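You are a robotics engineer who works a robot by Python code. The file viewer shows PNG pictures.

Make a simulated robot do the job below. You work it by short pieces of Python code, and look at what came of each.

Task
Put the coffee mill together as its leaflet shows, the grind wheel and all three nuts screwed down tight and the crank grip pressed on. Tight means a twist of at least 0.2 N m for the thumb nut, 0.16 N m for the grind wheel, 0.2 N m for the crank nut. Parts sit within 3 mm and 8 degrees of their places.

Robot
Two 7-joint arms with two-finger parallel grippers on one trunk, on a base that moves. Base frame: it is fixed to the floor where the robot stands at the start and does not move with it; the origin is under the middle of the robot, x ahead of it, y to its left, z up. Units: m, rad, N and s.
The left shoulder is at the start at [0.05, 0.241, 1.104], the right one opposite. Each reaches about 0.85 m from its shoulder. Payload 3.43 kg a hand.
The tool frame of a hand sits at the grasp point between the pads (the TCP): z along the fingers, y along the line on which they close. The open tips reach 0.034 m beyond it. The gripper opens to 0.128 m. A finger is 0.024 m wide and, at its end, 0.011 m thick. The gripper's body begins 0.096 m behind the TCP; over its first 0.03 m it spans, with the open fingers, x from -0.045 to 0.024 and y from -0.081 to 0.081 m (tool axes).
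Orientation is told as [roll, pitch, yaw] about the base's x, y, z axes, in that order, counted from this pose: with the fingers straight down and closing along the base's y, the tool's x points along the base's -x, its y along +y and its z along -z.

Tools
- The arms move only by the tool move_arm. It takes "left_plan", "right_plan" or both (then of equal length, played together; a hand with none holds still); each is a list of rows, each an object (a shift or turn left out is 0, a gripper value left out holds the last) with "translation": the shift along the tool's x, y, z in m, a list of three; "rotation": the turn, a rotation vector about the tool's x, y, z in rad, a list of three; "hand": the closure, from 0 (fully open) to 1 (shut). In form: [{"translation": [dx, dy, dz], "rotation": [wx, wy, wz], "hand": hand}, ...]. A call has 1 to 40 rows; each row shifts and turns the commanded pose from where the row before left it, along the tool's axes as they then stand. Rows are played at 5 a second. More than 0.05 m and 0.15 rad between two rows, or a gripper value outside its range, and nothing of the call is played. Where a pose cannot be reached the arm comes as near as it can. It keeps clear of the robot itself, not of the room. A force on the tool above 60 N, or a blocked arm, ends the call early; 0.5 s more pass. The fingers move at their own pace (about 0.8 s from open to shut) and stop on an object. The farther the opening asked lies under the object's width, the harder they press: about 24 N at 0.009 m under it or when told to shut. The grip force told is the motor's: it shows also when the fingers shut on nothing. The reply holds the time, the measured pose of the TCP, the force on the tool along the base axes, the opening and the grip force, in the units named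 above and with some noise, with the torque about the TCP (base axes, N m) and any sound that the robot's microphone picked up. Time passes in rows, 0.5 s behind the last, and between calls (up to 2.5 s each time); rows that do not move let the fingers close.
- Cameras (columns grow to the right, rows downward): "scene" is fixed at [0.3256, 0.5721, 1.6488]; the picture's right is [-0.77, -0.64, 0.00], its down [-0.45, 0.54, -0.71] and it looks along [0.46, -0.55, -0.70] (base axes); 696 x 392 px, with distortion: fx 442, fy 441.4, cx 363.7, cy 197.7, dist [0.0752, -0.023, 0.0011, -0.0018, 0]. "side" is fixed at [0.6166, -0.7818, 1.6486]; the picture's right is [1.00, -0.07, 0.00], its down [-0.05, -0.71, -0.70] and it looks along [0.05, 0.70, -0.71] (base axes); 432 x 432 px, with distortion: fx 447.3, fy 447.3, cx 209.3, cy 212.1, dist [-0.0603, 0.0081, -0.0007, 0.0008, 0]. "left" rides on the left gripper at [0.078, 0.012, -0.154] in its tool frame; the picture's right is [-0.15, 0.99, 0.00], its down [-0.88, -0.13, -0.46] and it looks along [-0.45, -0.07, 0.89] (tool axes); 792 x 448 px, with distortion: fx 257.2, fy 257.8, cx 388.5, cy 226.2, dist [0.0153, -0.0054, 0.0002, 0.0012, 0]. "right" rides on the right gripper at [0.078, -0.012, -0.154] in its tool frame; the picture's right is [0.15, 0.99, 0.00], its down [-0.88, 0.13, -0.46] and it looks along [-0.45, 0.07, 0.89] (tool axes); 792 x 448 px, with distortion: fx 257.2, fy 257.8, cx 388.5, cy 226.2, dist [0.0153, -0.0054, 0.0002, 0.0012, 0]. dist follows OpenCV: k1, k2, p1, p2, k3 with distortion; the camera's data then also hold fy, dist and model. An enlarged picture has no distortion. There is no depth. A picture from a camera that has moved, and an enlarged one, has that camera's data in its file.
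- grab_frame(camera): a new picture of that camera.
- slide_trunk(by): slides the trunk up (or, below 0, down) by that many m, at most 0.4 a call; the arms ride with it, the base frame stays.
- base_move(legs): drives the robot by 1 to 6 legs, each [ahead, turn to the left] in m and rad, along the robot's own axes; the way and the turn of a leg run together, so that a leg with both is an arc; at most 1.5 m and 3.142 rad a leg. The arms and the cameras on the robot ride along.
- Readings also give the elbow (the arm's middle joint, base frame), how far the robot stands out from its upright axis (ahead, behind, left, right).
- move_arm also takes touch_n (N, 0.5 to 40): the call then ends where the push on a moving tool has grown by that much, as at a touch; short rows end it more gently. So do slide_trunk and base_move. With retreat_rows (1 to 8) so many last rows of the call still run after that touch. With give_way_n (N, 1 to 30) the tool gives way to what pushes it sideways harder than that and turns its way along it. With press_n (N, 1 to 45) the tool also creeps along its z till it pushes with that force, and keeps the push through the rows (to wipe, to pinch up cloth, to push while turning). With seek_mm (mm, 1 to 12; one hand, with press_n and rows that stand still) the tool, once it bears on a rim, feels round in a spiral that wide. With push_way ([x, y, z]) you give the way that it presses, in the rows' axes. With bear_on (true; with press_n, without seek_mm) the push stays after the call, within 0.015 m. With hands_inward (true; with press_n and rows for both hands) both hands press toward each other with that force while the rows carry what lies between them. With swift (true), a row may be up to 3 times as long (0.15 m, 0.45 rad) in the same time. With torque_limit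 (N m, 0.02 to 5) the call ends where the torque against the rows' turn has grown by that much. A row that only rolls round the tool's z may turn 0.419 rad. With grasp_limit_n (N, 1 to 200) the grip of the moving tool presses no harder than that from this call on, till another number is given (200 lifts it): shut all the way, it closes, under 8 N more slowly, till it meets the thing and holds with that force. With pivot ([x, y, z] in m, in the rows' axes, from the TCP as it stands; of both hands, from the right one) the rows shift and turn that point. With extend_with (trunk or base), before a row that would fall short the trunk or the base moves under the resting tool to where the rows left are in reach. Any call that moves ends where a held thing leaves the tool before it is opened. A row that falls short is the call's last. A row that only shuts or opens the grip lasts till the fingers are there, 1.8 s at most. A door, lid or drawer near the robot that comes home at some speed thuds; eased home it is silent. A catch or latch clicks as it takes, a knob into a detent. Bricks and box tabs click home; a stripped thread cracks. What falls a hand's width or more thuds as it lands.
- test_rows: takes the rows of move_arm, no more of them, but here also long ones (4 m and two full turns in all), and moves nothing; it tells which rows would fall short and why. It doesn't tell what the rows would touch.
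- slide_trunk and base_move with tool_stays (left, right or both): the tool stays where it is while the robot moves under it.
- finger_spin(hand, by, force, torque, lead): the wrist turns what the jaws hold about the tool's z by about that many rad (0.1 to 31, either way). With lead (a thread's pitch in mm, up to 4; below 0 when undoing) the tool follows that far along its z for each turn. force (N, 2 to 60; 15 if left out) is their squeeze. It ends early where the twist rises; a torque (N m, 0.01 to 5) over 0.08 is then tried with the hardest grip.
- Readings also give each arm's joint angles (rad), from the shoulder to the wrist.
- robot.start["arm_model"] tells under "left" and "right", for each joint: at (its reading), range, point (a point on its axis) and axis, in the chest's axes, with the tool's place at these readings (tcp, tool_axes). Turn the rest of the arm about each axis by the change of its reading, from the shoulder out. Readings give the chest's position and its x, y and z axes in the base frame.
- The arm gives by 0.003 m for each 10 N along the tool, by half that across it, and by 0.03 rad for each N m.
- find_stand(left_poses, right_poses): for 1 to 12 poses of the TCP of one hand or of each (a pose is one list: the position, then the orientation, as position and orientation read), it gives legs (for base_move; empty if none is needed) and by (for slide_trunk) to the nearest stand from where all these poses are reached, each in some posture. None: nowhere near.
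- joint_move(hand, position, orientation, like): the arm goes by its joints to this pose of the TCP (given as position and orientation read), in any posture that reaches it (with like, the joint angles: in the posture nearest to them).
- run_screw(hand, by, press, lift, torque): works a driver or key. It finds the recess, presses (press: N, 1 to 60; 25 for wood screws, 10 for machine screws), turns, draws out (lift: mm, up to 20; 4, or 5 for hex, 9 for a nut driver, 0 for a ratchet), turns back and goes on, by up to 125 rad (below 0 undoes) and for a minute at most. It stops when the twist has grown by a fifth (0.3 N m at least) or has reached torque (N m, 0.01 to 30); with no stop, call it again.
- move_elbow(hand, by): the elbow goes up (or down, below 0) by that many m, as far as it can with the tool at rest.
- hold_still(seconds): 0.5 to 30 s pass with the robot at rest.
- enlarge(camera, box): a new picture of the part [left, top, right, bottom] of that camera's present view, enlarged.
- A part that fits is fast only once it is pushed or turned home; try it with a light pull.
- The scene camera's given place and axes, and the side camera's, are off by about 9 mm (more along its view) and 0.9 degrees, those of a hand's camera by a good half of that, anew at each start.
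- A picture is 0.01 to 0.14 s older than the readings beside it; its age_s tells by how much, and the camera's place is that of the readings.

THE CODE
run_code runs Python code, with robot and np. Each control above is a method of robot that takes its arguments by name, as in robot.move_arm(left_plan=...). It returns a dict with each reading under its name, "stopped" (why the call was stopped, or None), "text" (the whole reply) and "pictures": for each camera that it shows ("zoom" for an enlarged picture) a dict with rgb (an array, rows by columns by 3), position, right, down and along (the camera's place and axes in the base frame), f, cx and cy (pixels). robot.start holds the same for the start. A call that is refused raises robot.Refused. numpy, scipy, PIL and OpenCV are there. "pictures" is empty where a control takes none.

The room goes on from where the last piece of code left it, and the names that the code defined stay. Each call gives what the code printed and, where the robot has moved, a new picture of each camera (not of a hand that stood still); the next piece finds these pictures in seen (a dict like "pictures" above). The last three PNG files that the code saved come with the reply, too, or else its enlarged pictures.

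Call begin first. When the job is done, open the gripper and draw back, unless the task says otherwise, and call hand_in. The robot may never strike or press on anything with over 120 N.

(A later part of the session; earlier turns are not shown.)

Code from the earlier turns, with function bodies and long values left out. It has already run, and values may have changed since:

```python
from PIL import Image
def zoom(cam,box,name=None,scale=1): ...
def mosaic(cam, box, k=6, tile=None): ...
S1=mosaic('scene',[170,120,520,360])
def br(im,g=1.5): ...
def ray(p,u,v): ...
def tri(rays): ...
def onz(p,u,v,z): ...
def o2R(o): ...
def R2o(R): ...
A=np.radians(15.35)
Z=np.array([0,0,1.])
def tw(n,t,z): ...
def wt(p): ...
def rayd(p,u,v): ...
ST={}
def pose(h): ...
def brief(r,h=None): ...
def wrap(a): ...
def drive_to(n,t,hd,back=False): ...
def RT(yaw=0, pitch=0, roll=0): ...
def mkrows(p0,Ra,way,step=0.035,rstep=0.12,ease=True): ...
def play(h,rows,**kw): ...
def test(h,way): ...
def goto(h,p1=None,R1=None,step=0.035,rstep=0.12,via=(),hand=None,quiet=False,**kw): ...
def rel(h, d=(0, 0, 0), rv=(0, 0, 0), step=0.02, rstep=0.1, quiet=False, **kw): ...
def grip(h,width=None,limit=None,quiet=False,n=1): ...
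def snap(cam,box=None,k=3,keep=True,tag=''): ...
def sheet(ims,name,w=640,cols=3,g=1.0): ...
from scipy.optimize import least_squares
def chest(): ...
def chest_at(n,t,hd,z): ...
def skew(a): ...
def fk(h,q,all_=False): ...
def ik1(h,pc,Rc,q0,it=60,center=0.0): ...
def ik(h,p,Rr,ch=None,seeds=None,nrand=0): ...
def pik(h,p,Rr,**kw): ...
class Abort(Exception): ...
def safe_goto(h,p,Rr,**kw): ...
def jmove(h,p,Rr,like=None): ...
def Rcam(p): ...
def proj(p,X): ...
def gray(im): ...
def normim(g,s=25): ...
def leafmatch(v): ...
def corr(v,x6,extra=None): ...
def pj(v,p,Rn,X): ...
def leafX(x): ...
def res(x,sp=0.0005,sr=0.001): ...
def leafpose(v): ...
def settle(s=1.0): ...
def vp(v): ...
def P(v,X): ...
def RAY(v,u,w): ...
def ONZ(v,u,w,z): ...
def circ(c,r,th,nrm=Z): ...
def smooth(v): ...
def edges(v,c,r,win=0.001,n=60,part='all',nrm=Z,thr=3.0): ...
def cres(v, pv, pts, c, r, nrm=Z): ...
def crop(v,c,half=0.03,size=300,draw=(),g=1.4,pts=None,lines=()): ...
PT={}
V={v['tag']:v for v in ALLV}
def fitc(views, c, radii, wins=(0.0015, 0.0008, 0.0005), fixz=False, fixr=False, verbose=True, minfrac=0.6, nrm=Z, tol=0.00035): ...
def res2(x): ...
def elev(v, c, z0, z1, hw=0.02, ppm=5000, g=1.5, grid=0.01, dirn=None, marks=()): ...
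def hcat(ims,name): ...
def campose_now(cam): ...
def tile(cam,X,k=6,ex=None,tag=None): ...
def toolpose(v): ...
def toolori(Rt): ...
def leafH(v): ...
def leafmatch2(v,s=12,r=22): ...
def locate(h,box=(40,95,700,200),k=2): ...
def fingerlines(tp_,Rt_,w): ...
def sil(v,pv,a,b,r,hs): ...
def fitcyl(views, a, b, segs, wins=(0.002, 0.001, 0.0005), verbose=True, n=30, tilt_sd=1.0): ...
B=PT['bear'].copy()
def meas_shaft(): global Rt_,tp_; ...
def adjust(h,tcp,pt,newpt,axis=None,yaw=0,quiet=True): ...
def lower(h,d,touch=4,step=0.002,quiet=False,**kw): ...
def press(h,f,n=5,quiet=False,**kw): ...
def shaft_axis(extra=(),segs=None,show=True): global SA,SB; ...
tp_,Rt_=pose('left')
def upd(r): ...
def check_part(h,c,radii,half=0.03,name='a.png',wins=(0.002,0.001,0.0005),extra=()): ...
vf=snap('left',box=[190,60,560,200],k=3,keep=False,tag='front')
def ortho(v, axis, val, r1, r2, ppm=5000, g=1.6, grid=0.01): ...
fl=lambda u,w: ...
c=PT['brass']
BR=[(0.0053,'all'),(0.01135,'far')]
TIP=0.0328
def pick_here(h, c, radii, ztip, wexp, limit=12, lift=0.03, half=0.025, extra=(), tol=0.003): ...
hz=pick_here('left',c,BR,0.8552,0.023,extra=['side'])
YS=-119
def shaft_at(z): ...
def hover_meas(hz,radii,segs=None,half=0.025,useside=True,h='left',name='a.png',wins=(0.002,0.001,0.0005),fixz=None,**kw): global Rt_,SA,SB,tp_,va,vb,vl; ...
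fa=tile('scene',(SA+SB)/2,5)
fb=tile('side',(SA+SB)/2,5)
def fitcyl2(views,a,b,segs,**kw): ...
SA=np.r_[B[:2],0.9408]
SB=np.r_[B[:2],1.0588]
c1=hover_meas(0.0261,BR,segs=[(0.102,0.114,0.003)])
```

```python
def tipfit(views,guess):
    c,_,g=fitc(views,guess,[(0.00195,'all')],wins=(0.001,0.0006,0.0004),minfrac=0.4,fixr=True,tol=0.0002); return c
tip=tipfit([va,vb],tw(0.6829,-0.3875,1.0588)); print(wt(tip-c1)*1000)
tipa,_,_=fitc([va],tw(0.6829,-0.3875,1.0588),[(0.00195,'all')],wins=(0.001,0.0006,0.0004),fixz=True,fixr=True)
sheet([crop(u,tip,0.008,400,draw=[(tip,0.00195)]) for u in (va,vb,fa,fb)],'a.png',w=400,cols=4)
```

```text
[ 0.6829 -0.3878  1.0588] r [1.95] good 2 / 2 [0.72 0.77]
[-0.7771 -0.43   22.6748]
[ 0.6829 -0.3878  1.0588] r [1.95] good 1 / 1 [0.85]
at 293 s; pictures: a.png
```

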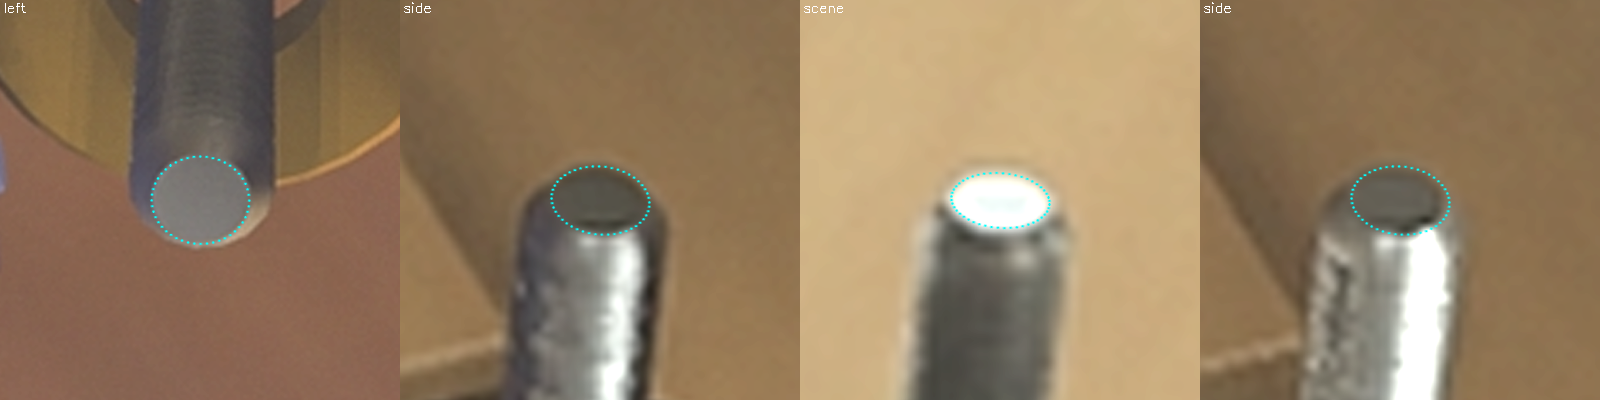

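```python
SA=np.r_[B[:2],0.9328];SB=tip.copy()
adjust('left',tp_,c1,shaft_at(c1[2]),-Rt_[:,2]); settle(0.5)
def slide_down(h,z_from,d,touch=3,step=0.002,**kw):
    z0=pose(h)[0][2]; dv=wt(shaft_at(z_from-d)-shaft_at(z_from))
    r=rel(h,dv,step=step,touch_n=touch,**kw); print('   went down %.1f of %.1f mm'%((z0-pose(h)[0][2])*1000,d*1000)); return r
r=slide_down('left',c1[2],0.015,touch=3,step=0.001)
if not r['stopped']: r=slide_down('left',c1[2],0.068,touch=3,step=0.003)
settle(0.8); print(wt(np.array(ST['left_mean force'])))
def two(c,half=0.03,name='a.png',h='left',k=5,size=650):
    global va,vb
    va=tile(h,c,k);vb=tile('side',c,6); sheet([crop(va,c,half,size),crop(vb,c,half*1.5,size,g=1.8)],name,w=size)
two(pose('left')[0]-Z*0.03)
```

```text
left ntz [ 0.6827 -0.3887  1.0484] ori [   0.4   -0.3 -118.9] F [-0.6, 0.3, -0.6] w 0.0232 g 10.1 q [ 1.81 -0.1  -1.49  1.12  1.76 -1.72 -0.83]
  >> left joints allow a turn about the tool's z of: [2.094, -4.014]
   went down 14.0 of 15.0 mm
left ntz [ 0.6826 -0.3881  1.0472] ori [   0.4   -0.3 -118.9] F [0.3, 0.5, -0.5] w 0.0232 g 10.7 q [ 1.8  -0.1  -1.49  1.12  1.76 -1.71 -0.83]
STOPPED: stopped in row 2 (left hand): the force on the tool changed by as much as was asked; the commanded pose now lies on the row's line, as far along as the tool got
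  >> left joints allow a turn about the tool's z of: [2.094, -3.84] | stopped in row 2 (left hand): the force on the tool changed by as much as was asked; the commanded pose now lies on the row's line, as far along as the tool got
   went down 1.2 of 68.0 mm
[-0.0401  0.1562 -0.18  ]
at 300 s; pictures: scene, left, side, a.png
```

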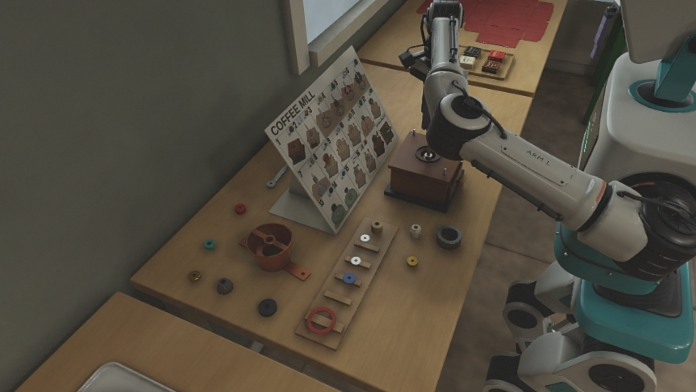

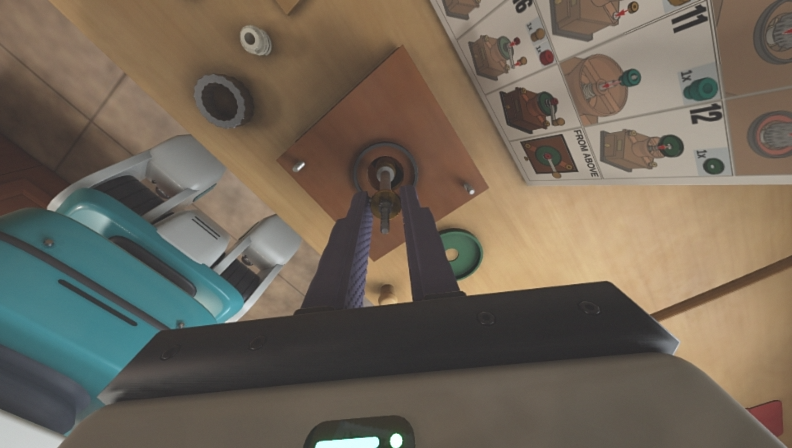

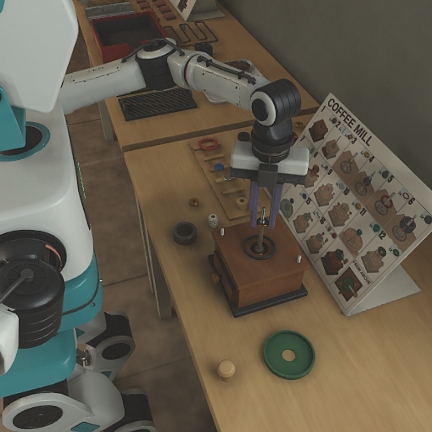

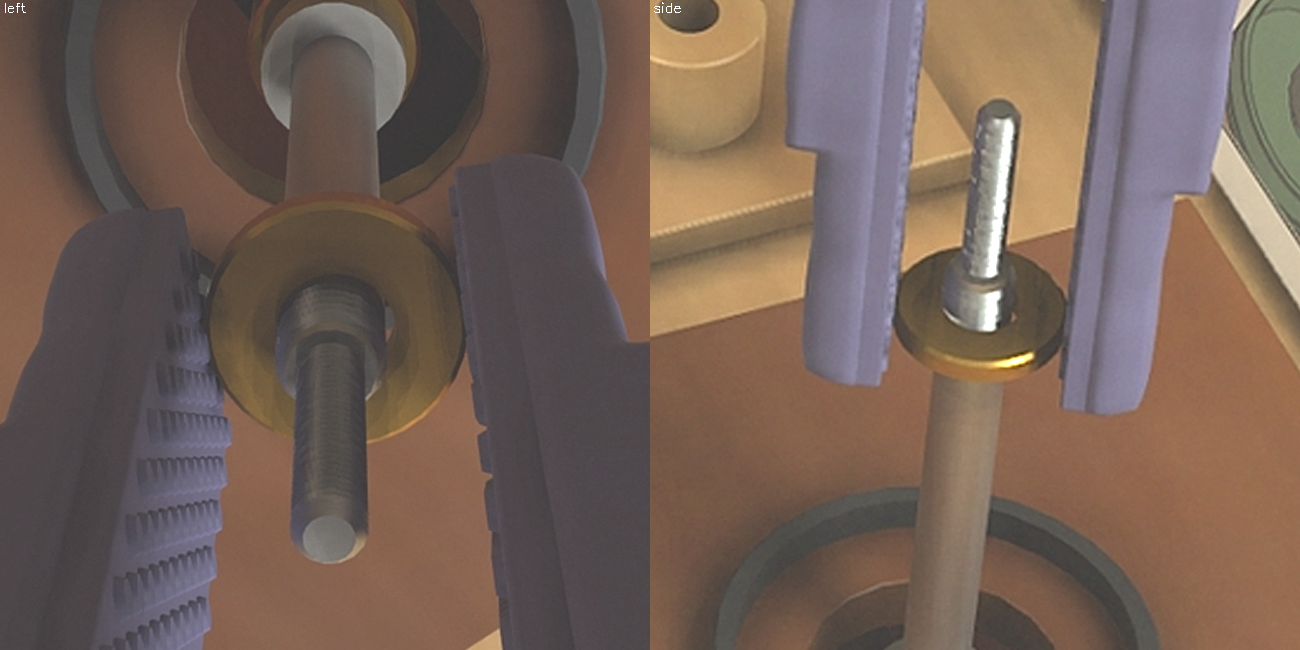

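```python
Rt_=pose('left')[1]
rel('left',wt(-0.0003*Rt_[:,1]),quiet=True)
r=slide_down('left',1.02,0.01,touch=4,step=0.001)
if not r['stopped']: r=slide_down('left',1.01,0.056,touch=4,step=0.002)
settle(0.8); print(wt(np.array(ST['left_mean force'])))
two(pose('left')[0]-Z*0.03)
```

```text
left ntz [ 0.6817 -0.3868  1.0463] ori [   0.4   -0.3 -118.9] F [-0.4, -0.3, -0.3] w 0.0232 g 10.8 q [ 1.8  -0.09 -1.49  1.13  1.75 -1.72 -0.82]
STOPPED: stopped in row 4 (left hand): the force on the tool changed by as much as was asked; the commanded pose now lies on the row's line, as far along as the tool got
  >> left joints allow a turn about the tool's z of: [2.094, -3.84] | stopped in row 4 (left hand): the force on the tool changed by as much as was asked; the commanded pose now lies on the row's line, as far along as the tool got
   went down 0.9 of 10.0 mm
[-0.1395 -0.055  -0.19  ]
at 302 s; pictures: scene, side, a.png
```

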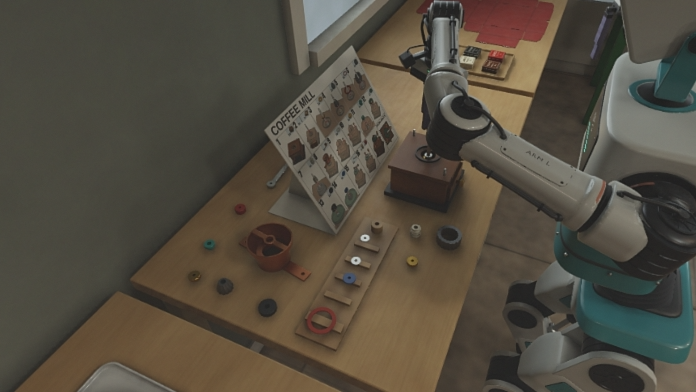

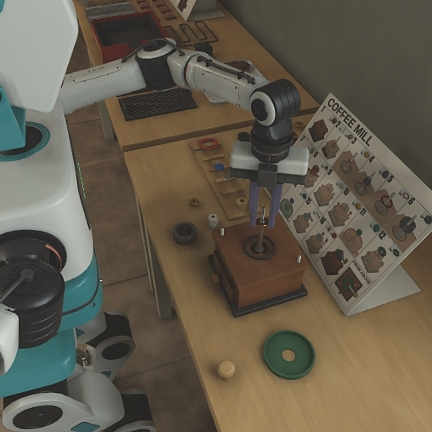

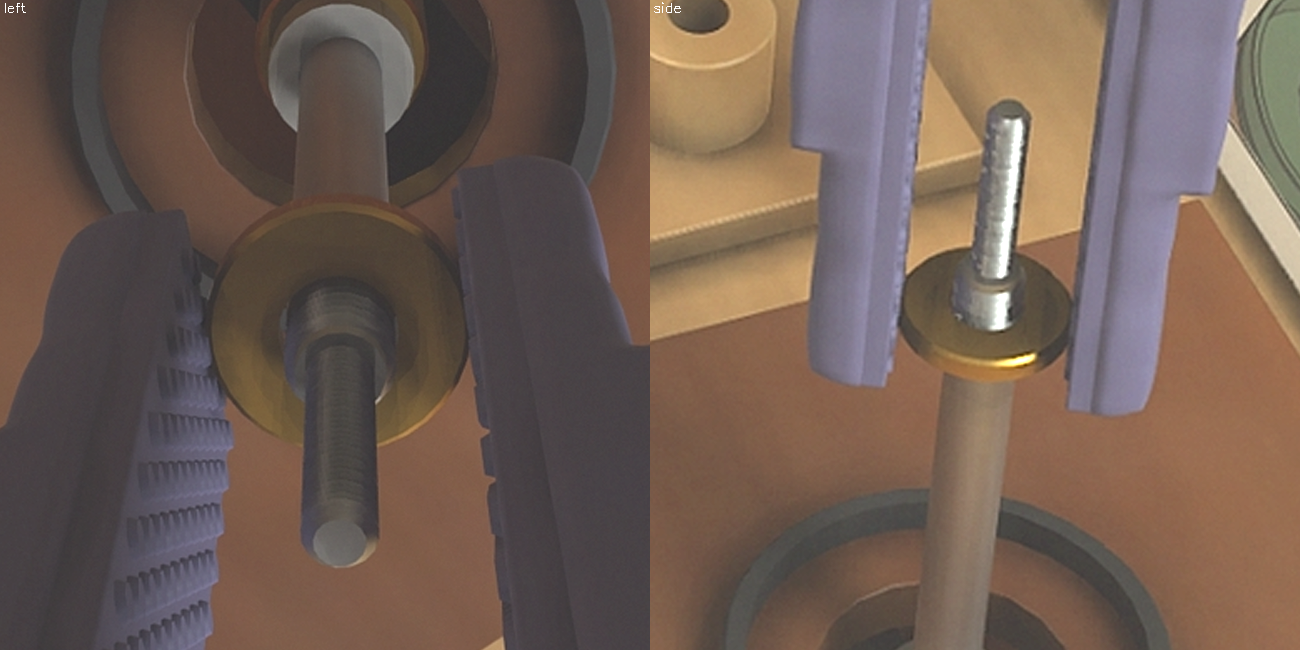

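```python
def fitn(views,c,radii,nrm=Z,wins=(0.001,0.0006,0.0004),rounds=1,sd=0.1):
    # circle fit with a free normal, radii fixed
    c=np.array(c,float);nrm=np.array(nrm,float)
    for w in wins:
        E=[(v,vp(v),rd,edges(v,c+nrm*(rd[2] if len(rd)>2 else 0),rd[0],w,part=rd[1],nrm=nrm,n=90),np.linalg.norm(c-vp(v)[0])/v['f']) for v in views for rd in radii]
        E=[e for e in E if len(e[3])>8]; c0=c.copy()
        def nn(x): u=np.r_[x[3:5],1.]; return u/np.linalg.norm(u)
        def f(x): return np.concatenate([cres(v,pv,e,x[:3]+nn(x)*(rd[2] if len(rd)>2 else 0),rd[0],nn(x))*s*1e4 for v,pv,rd,e,s in E]+[(x[:3]-c0)*2e2,x[3:5]/sd])
        s_=least_squares(f,np.r_[c,nrm[:2]/nrm[2]],loss='cauchy',f_scale=1.2,x_scale=[1e-3]*3+[.05]*2); c=s_.x[:3];nrm=nn(s_.x)
    print('   centre',wt(c),'tilt deg (n,t)',np.round(np.degrees(wt(nrm)[:2]),2),'inl',np.round(np.mean(np.abs(s_.fun)<2),2)); return c,nrm
vl=locate('left'); tp_,Rt_=toolpose(vl); va['ex']=vl['ex']; print(wt(tp_),toolori(Rt_))
tip=tipfit([va,vb],SB)
c1,n1=fitn([va,vb],tp_+Rt_@[0.0003,0.0002,0.026],[(0.0053,'near'),(0.01135,'far')])
SB=tip.copy(); e=shaft_at(c1[2])-c1; print('in tool',Rt_.T@(c1-tp_)*1000,'err in tool',Rt_.T@e*1000,wt(e)*1000)
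sheet([crop(u,c1,0.018,650,draw=[(c1,0.0053,n1),(c1,0.01135,n1),(tip,0.00195)],g=2) for u in (va,vb)],'a.png',w=650)
```

```text
[ 0.6827 -0.3872  1.0464] [   0.23   -0.27 -119.  ]
[ 0.6829 -0.3876  1.0587] r [1.95] good 2 / 2 [0.85 0.72]
   centre [ 0.683  -0.3871  1.0207] tilt deg (n,t) [2.37 1.65] inl 0.65
in tool [ 0.3705  0.1729 25.7166] err in tool [-0.4166  0.1107  0.0024] [-0.1052 -0.4181  0.    ]
at 302 s; pictures: a.png
```

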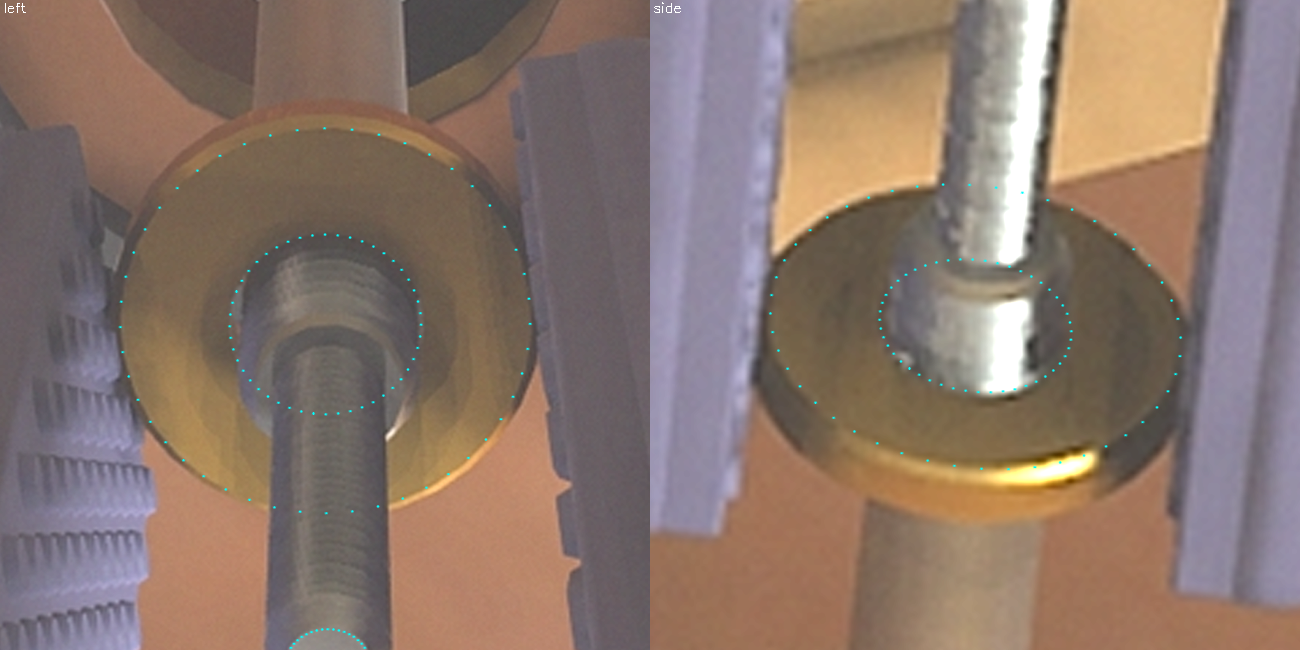

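```python
rel('left',wt(e)+[0,0,0.001],quiet=True); settle(0.6)
r=slide_down('left',1.02,0.01,touch=4,step=0.001)
if not r['stopped']: r=slide_down('left',1.01,0.056,touch=4,step=0.002)
settle(0.8); print(wt(np.array(ST['left_mean force'])))
two(pose('left')[0]-Z*0.03)
```

```text
left ntz [ 0.6823 -0.388   1.0383] ori [   0.4   -0.2 -118.9] F [-0.5, 0.2, -0.1] w 0.0232 g 10.8 q [ 1.78 -0.09 -1.5   1.14  1.74 -1.7  -0.82]
  >> left joints allow a turn about the tool's z of: [2.094, -3.84]
   went down 8.6 of 10.0 mm
left ntz [ 0.6821 -0.3881  0.9821] ori [   0.4   -0.3 -118.9] F [0.2, 0.7, -0.1] w 0.0232 g 10.2 q [ 1.69 -0.08 -1.54  1.19  1.67 -1.62 -0.79]
  >> left joints allow a turn about the tool's z of: [2.094, -3.84]
   went down 56.2 of 56.0 mm
[ 0.1562  0.0401 -0.05  ]
at 313 s; pictures: scene, left, side, a.png
```

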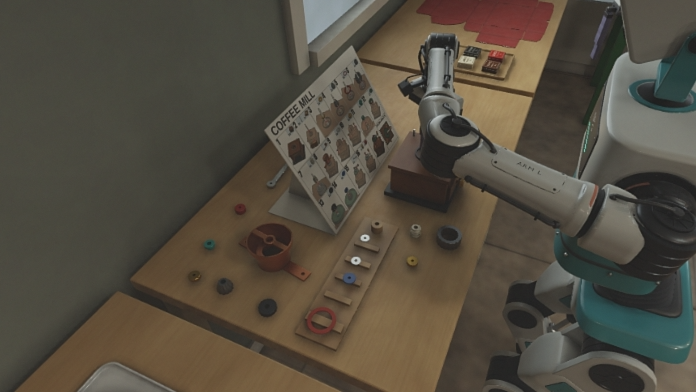

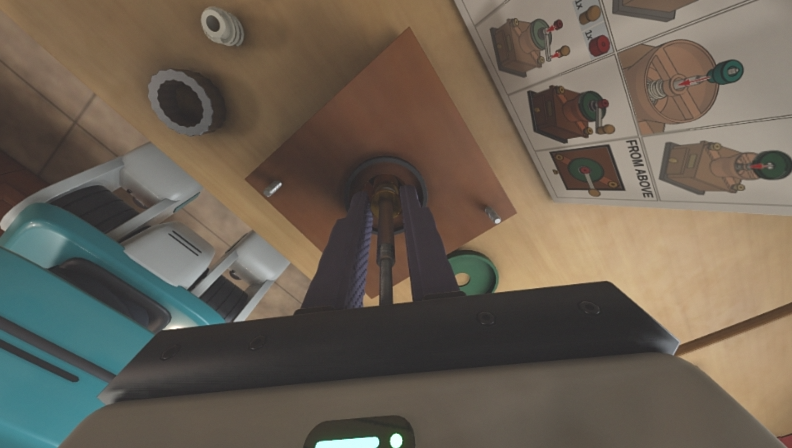

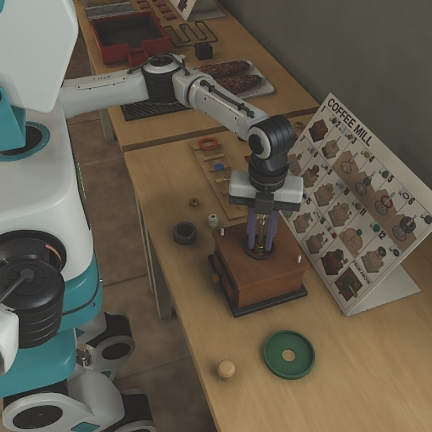

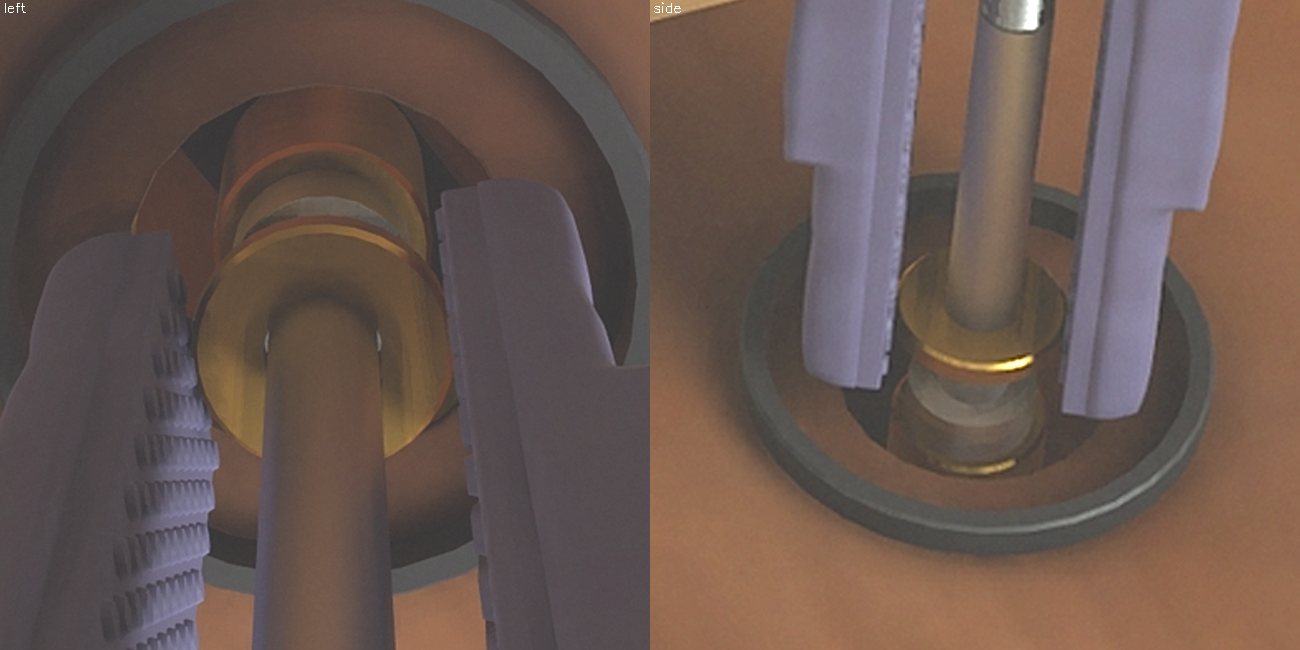

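```python
r=slide_down('left',0.956,0.012,touch=2,step=0.001)
rel('left',(0,0,0.0007),quiet=True)
grip('left',0.028,n=3)
rel('left',(0,0,0.125),step=0.015,quiet=True); settle(0.8)
vl=locate('left'); va=tile('left',np.r_[B[:2],0.945],6,vl['ex']); vb=tile('side',np.r_[B[:2],0.945],6)
c1,n1=fitn([va,vb],np.r_[B[:2],0.9448],[(0.01135,'far')],wins=(0.0015,0.001,0.0005))
sheet([crop(u,c1,0.025,650,draw=[(c1,0.01135,n1)],g=1.8) for u in (va,vb)],'a.png',w=650)
```

```text
left ntz [ 0.6817 -0.3885  0.9741] ori [   0.4   -0.2 -118.9] F [0.8, -0.8, 1.0] w 0.0232 g 10.7 q [ 1.67 -0.08 -1.55  1.2   1.66 -1.61 -0.79]
STOPPED: stopped in row 12 (left hand): the force on the tool changed by as much as was asked; the commanded pose now lies on the row's line, as far along as the tool got
  >> left joints allow a turn about the tool's z of: [2.094, -3.84] | stopped in row 12 (left hand): the force on the tool changed by as much as was asked; the commanded pose now lies on the row's line, as far along as the tool got
   went down 8.3 of 12.0 mm
left ntz [ 0.6827 -0.3879  0.9749] ori [   0.4   -0.3 -118.9] F [-0.18, -0.21, 0.27] w 0.0284 g 0.0 q [ 1.67 -0.08 -1.55  1.2   1.66 -1.61 -0.79]
  >> left joints allow a turn about the tool's z of: [2.094, -3.84]
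   centre [ 0.6833 -0.3879  0.9453] tilt deg (n,t) [ 4.93 -3.25] inl 0.77
at 321 s; pictures: scene, left, side, a.png
```

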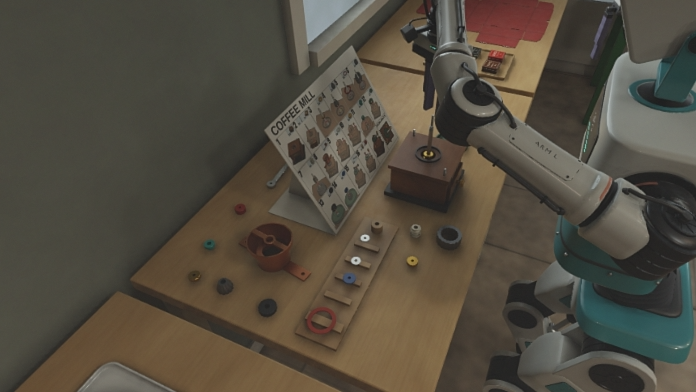

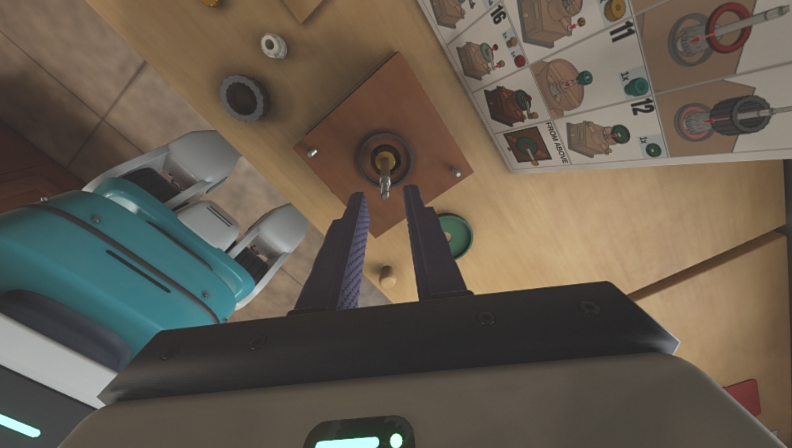

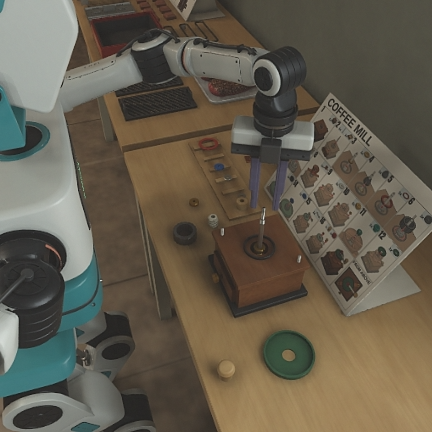

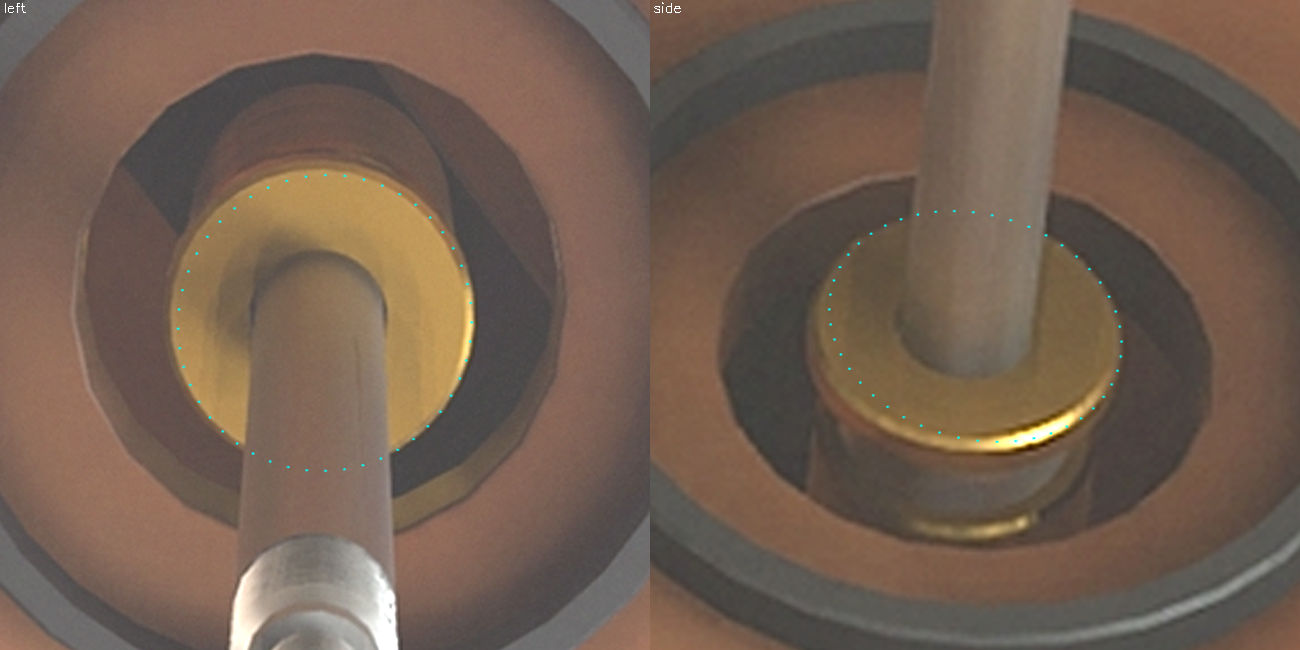

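```python
def base_state():
    x_,y_,h_=ST['robot x, y, heading']; p=wt(np.array([x_,y_,0])); return p[0],p[1],np.degrees(wrap(h_-A))
def base_legs(legs):
    r=upd(robot.base_move(legs=[[float(a),float(np.radians(b))] for a,b in legs])); print('base',np.round(base_state(),3),r['stopped'],r['stands out'])
    if r['stopped']: raise Abort(r['stopped'])
    return r
def turn_to(hd): return base_legs([(0,hd-base_state()[2])])
def repark(n,t,hd,h1=-60,h2=-5):
    n0,t0,hh=base_state(); M=np.array([[np.cos(np.radians(a)),np.sin(np.radians(a))] for a in(h1,h2)]).T; d=np.linalg.solve(M,[n-n0,t-t0]); print(d)
    return base_legs([(0,h1-hh),(d[0],0),(0,h2-h1),(d[1],0),(0,hd-h2)])
ch=chest_at(0.26,-0.14,-35,ST['chest position'][2])
for nm,p,Rr in [('cone',tw(.967,.1,.88),RT(-20)),('mill hi',tw(.683,-.387,1.11),RT(YS)),('mill lo',tw(.683,-.387,.97),RT(YS)),('burr',tw(.568,-.221,.88),RT(-60)),('hopper',tw(.915,-.009,.92),RT(-90)),('red',tw(.736,.094,.89),RT(0))]:
    print(nm); pik('left',p,Rr,ch=ch)
safe_goto('left',tw(0.60,-0.22,1.16),RT(-60),via=[(tw(0.67,-0.37,1.14),RT(YS))])
repark(0.26,-0.14,-35); brief(ST)
```

```text
cone
  m0.56 [ 1.49  1.3  -1.62  1.14  1.61 -1.44  0.1 ] elbow [0.69 0.21 1.15] wrist [0.97 0.1  1.12]
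mill hi
  m0.35 [ 2.09  0.21 -1.76  1.27  2.07 -1.65 -0.44] elbow [ 0.69 -0.09  1.31] wrist [ 0.68 -0.39  1.35]
mill lo
  m0.50 [ 1.77  0.27 -1.71  1.45  1.77 -1.51 -0.31] elbow [ 0.72 -0.09  1.22] wrist [ 0.68 -0.39  1.21]
burr
  m0.21 [ 1.6   0.62 -1.79  2.3   1.46 -1.41  1.25] elbow [0.75 0.01 1.17] wrist [ 0.57 -0.22  1.12]
hopper
  m0.45 [ 1.54  1.26 -1.55  1.48  1.56 -1.56 -0.74] elbow [0.7  0.2  1.16] wrist [ 0.91 -0.01  1.16]
red
  m0.29 [ 1.1   1.91 -1.35  2.22  1.56 -1.3   0.94] elbow [0.55 0.32 1.21] wrist [0.74 0.09 1.13]
left ntz [ 0.6032 -0.2191  1.1629] ori [ -0.2   0.2 -60. ] F [0.3, -0.3, 0.4] w 0.0284 g 0.0 q [ 2.17  0.45 -1.54  1.68  2.15 -1.79  0.26]
  >> left joints allow a turn about the tool's z of: [3.316, -3.316]
!! off by [0.0032 0.0009 0.0029]
[-0.1956  0.1373]
base [  0.259  -0.141 -34.659] None [0.448, 0.28, 0.416, 0.677]
left ntz [ 0.6194 -0.2909  1.1632] ori [  0.1   0.2 -94.4] F [0.03, 0.29, -0.19] w 0.0284 g 0.1 q [ 2.17  0.45 -1.54  1.69  2.15 -1.79  0.26]
right ntz [-0.0288 -0.7087  1.049 ] ori [  -0.1   -0.2 -104. ] F [0.25, -0.3, -0.16] w 0.1274 g 0.0 q [ 1.27  2.42 -1.15  1.81 -1.3   1.72 -2.47]
at 334 s; pictures: scene, right, left, side
```

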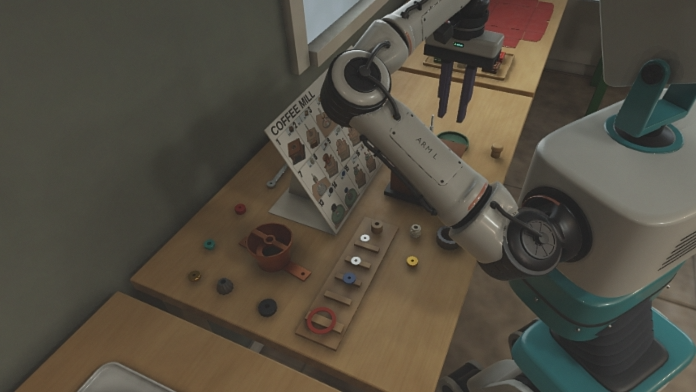

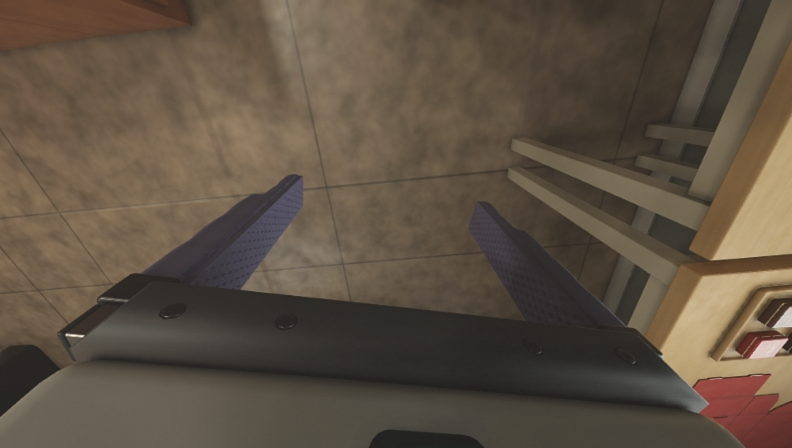

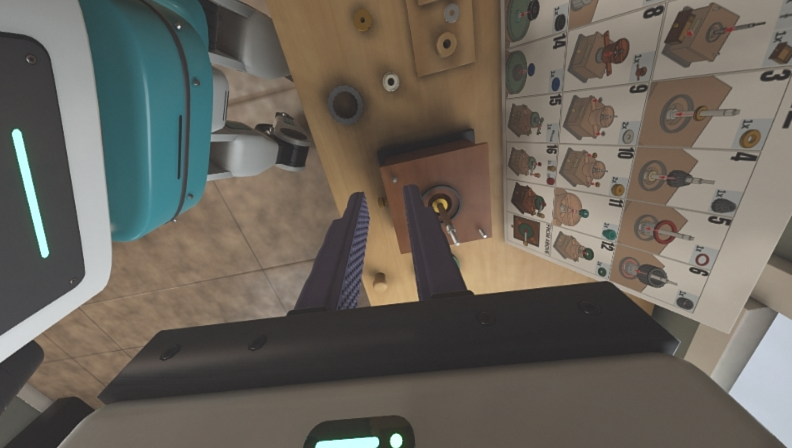

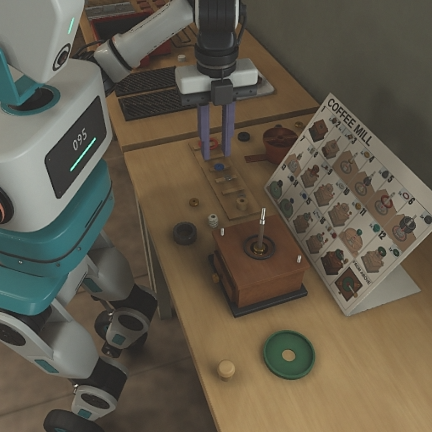

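```python
settle(); vl=locate('left'); print(vl['n'],vl['ex']*1000,wt(toolpose(vl)[0]),wt(pose('left')[0]))
safe_goto('left',tw(0.90,0.07,1.02),RT(-20,-10),via=[(tw(0.72,0.0,1.12),RT(-50))],hand=0.3); settle(1.2)
f1=snap('left',box=[150,40,600,260],k=4,tag='f1'); ob=leafmatch2(f1); print(len(ob))
Image.fromarray(br(f1['rgb'])[::-1,::-1]).resize((1500,int(1500*f1['rgb'].shape[0]/f1['rgb'].shape[1]))).save('a.png')
hcat([elev(u,PT['cone'],0.825,0.885,hw=0.025,ppm=9000,g=2.5,grid=0.005) for u in(S1,vf,f1,V['l11'])],'b.png')
```

```text
148 [-0.9326 -2.986  -0.77   -0.5439 -0.3999 -1.7201] [ 0.62   -0.2903  1.1622] [ 0.6197 -0.2908  1.1631]
left ntz [0.8992 0.0697 1.019 ] ori [ -0.1  -9.7 -20.3] F [0.1, -1.1, -0.3] w 0.0899 g 0.0 q [ 2.49  1.54 -2.23  1.68  1.56 -1.67  0.38]
  >> left joints allow a turn about the tool's z of: [3.316, -2.618]
27
at 341 s; pictures: scene, left, side, a.png, b.png
```

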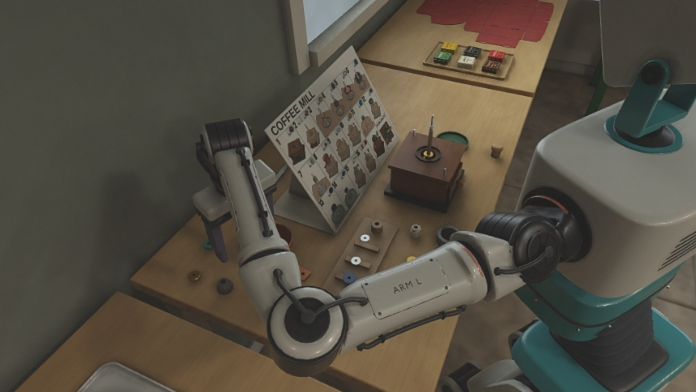

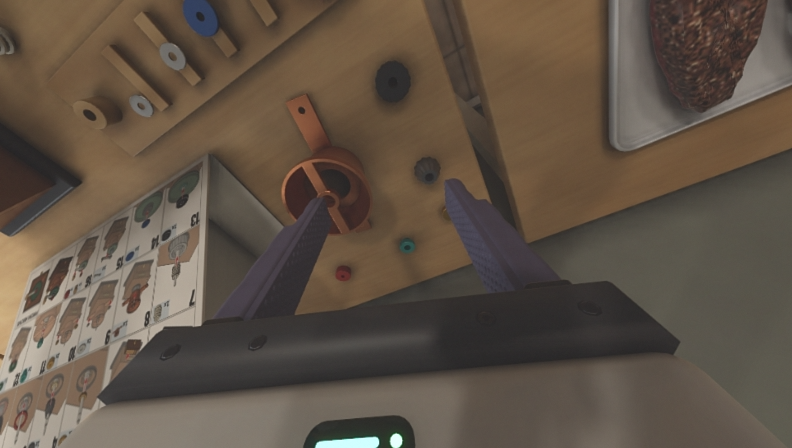

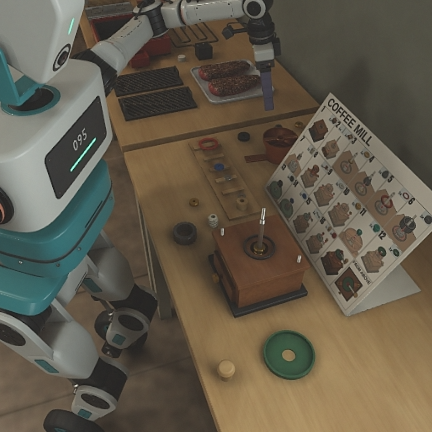

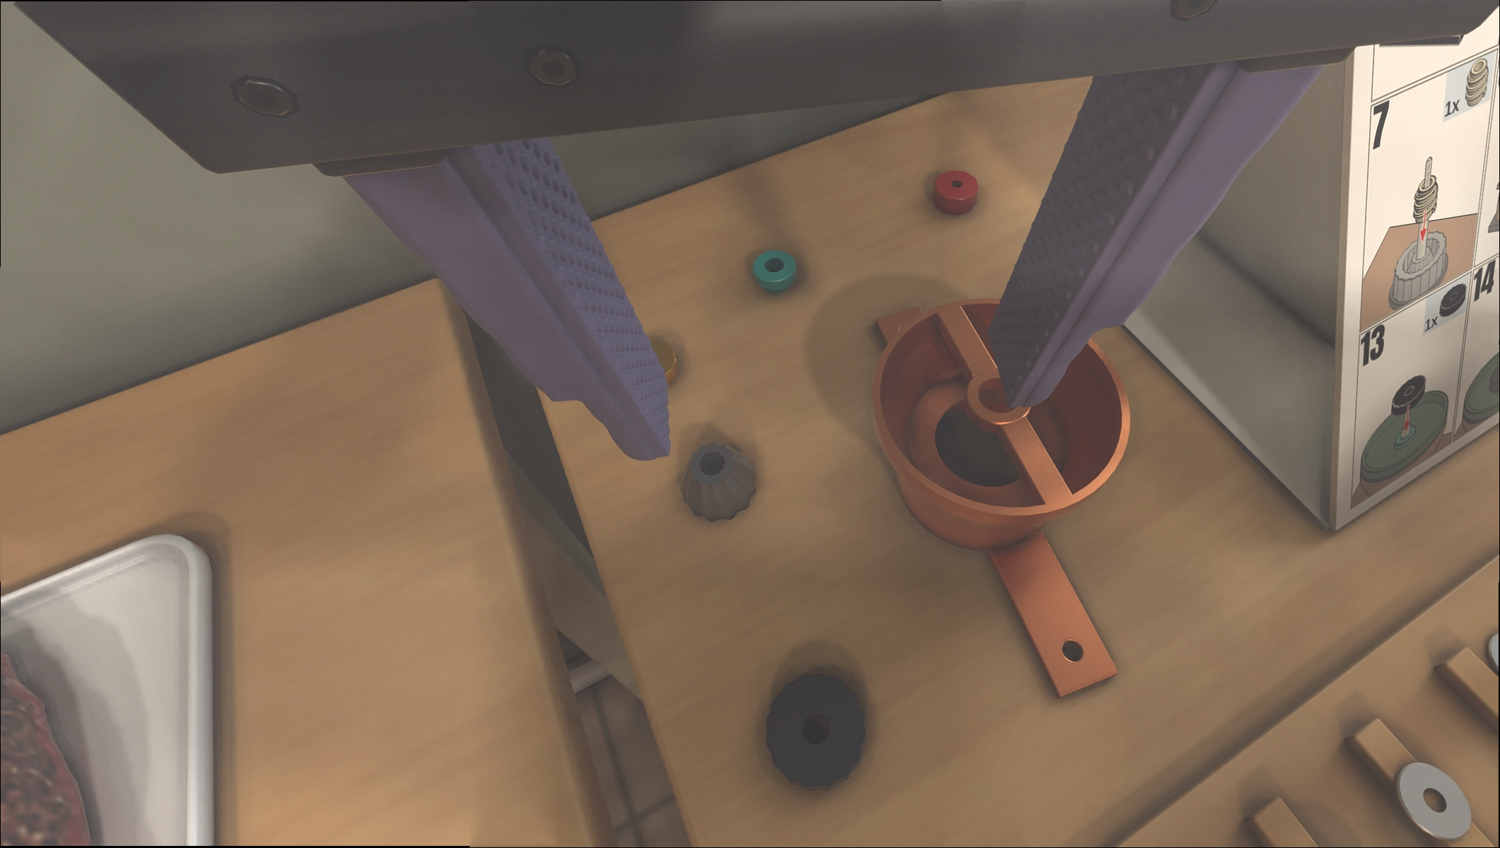

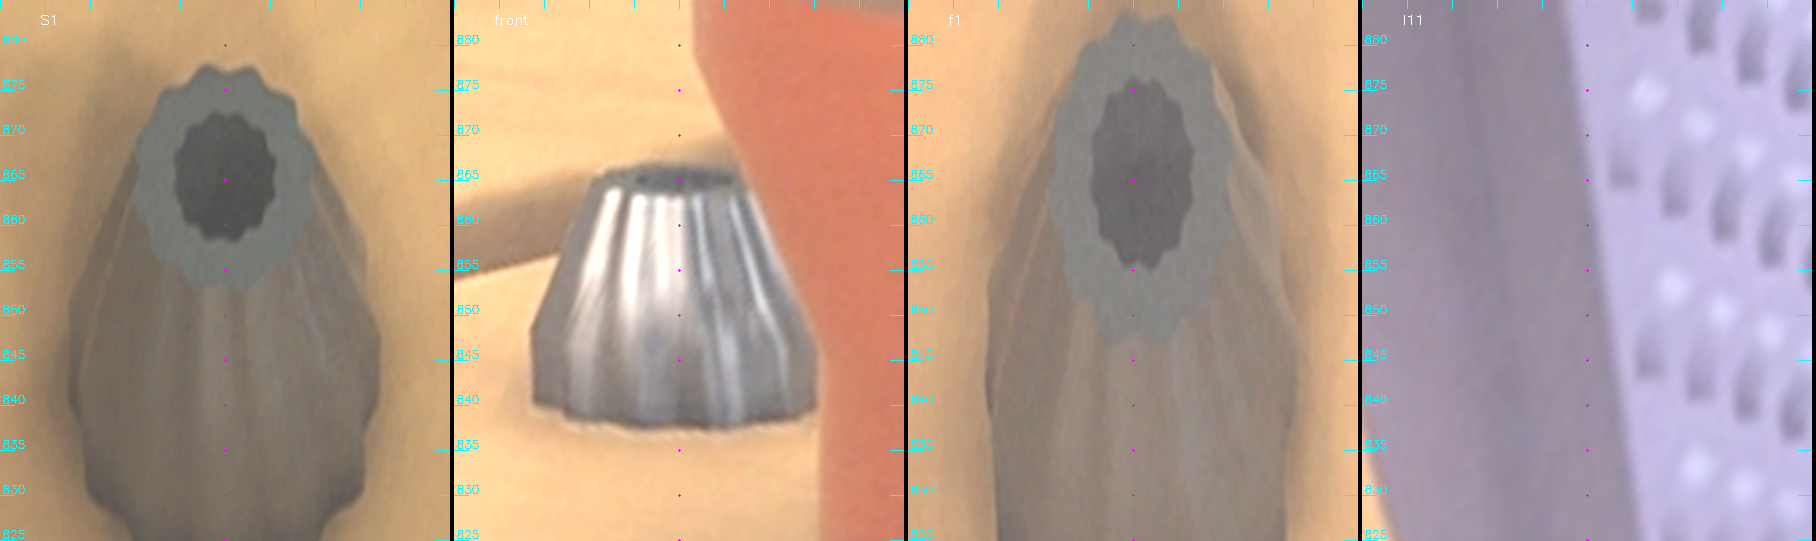

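```python
def fitc(views,c,radii,wins=(0.0015,0.0008,0.0005),fixz=False,fixr=False,verbose=True,minfrac=0.6,nrm=Z,tol=0.00035,fs=1.5,n=60):
    c=np.array(c,float); rr=np.array([r[0] for r in radii]); dz=[r[2] if len(r)>2 else 0 for r in radii]; use=list(views)
    if RIDGED[0]: fs=6;tol=0.0007;n=150;wins=[max(w,0.0009) for w in wins]
    for w in wins:
        E=[]
        for v in use:
            for k,rd in enumerate(radii):
                e=edges(v,c+nrm*dz[k],rr[k],w,part=rd[1],nrm=nrm,n=n,thr=THR[0])
                if len(e)>8: E.append((v,vp(v),k,e,np.linalg.norm(c-vp(v)[0])/v['f']))
        c0=c.copy();r0=rr.copy()
        def f(x):
            o=[cres(v,pv,e,x[:3]+nrm*dz[k],x[3+k],nrm)*s*1e4 for v,pv,k,e,s in E]
            return np.concatenate(o+[[(x[2]-c0[2])*(1e7 if fixz else 1e2)],(x[3:]-r0)*(1e7 if fixr else 1e2),(x[:2]-c0[:2])*50])
        s_=least_squares(f,np.r_[c,rr],loss='cauchy',f_scale=fs,x_scale=1e-3); c=s_.x[:3];rr=s_.x[3:]
    good=[];info=[]
    for v,pv,k,e,s in E:
        r_=cres(v,pv,e,c+nrm*dz[k],rr[k],nrm)*s; inl=np.abs(r_)<tol; fr=inl.sum()/(n if radii[k][1]=='all' else 0.55*n)
        if fr>minfrac: good.append((v,k,e[inl]))
        info.append(fr)
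    if verbose: print(wt(c),'r',rr*1000,'good',len(good),'/',len(E),np.round(info,2) if len(E)<7 else '')
    return c,rr,good
RIDGED=[True];THR=[1.5]
c,rr,_=fitc([S1,f1],PT['cone'],[(0.0054,'all')]); CO=[(float(rr[0]),'all')]
c[2]=0.8658
safe_goto('left',np.r_[c[:2],0.915],RT(-10),via=[(np.r_[c[:2],0.98],RT(-10))],hand=1-0.05/0.128); settle(0.8)
hz=pick_here('left',c,CO,0.8425,0.033,limit=15,lift=0.05,half=0.03); print(hz)
```

```text
[0.9686 0.0993 0.8631] r [5.6843] good 2 / 2 [1. 1.]
left ntz [0.9691 0.1007 0.9157] ori [ -0.1   0.  -10.2] F [0.3, -0.2, 0.1] w 0.05 g 0.0 q [ 1.96  1.26 -2.16  1.13  1.77 -1.42  0.25]
  >> left joints allow a turn about the tool's z of: [3.142, -2.793]
[0.9677 0.0998 0.8658] r [5.6842] good 1 / 1 [1.]
   part in tool (mm) [ 2.33 -0.54 50.31]
[0.9698 0.0985 0.8658] r [5.6843] good 0 / 1 [0.36]
   part in tool (mm) [-3.35 -0.82  8.88]
Traceback (most recent call last):
  File "code57", line 27, in <module>
    hz=pick_here('left',c,CO,0.8425,0.033,limit=15,lift=0.05,half=0.03); print(hz)
  File "code46", line 12, in pick_here
    if not ok or np.hypot(d[0],d[1])>tol: raise Abort('part moved')
                                          ^^^^^^^^^^^^^^^^^^^^^^^^^
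Abort: part moved
at 348 s; pictures: scene, left, side, a.png
```

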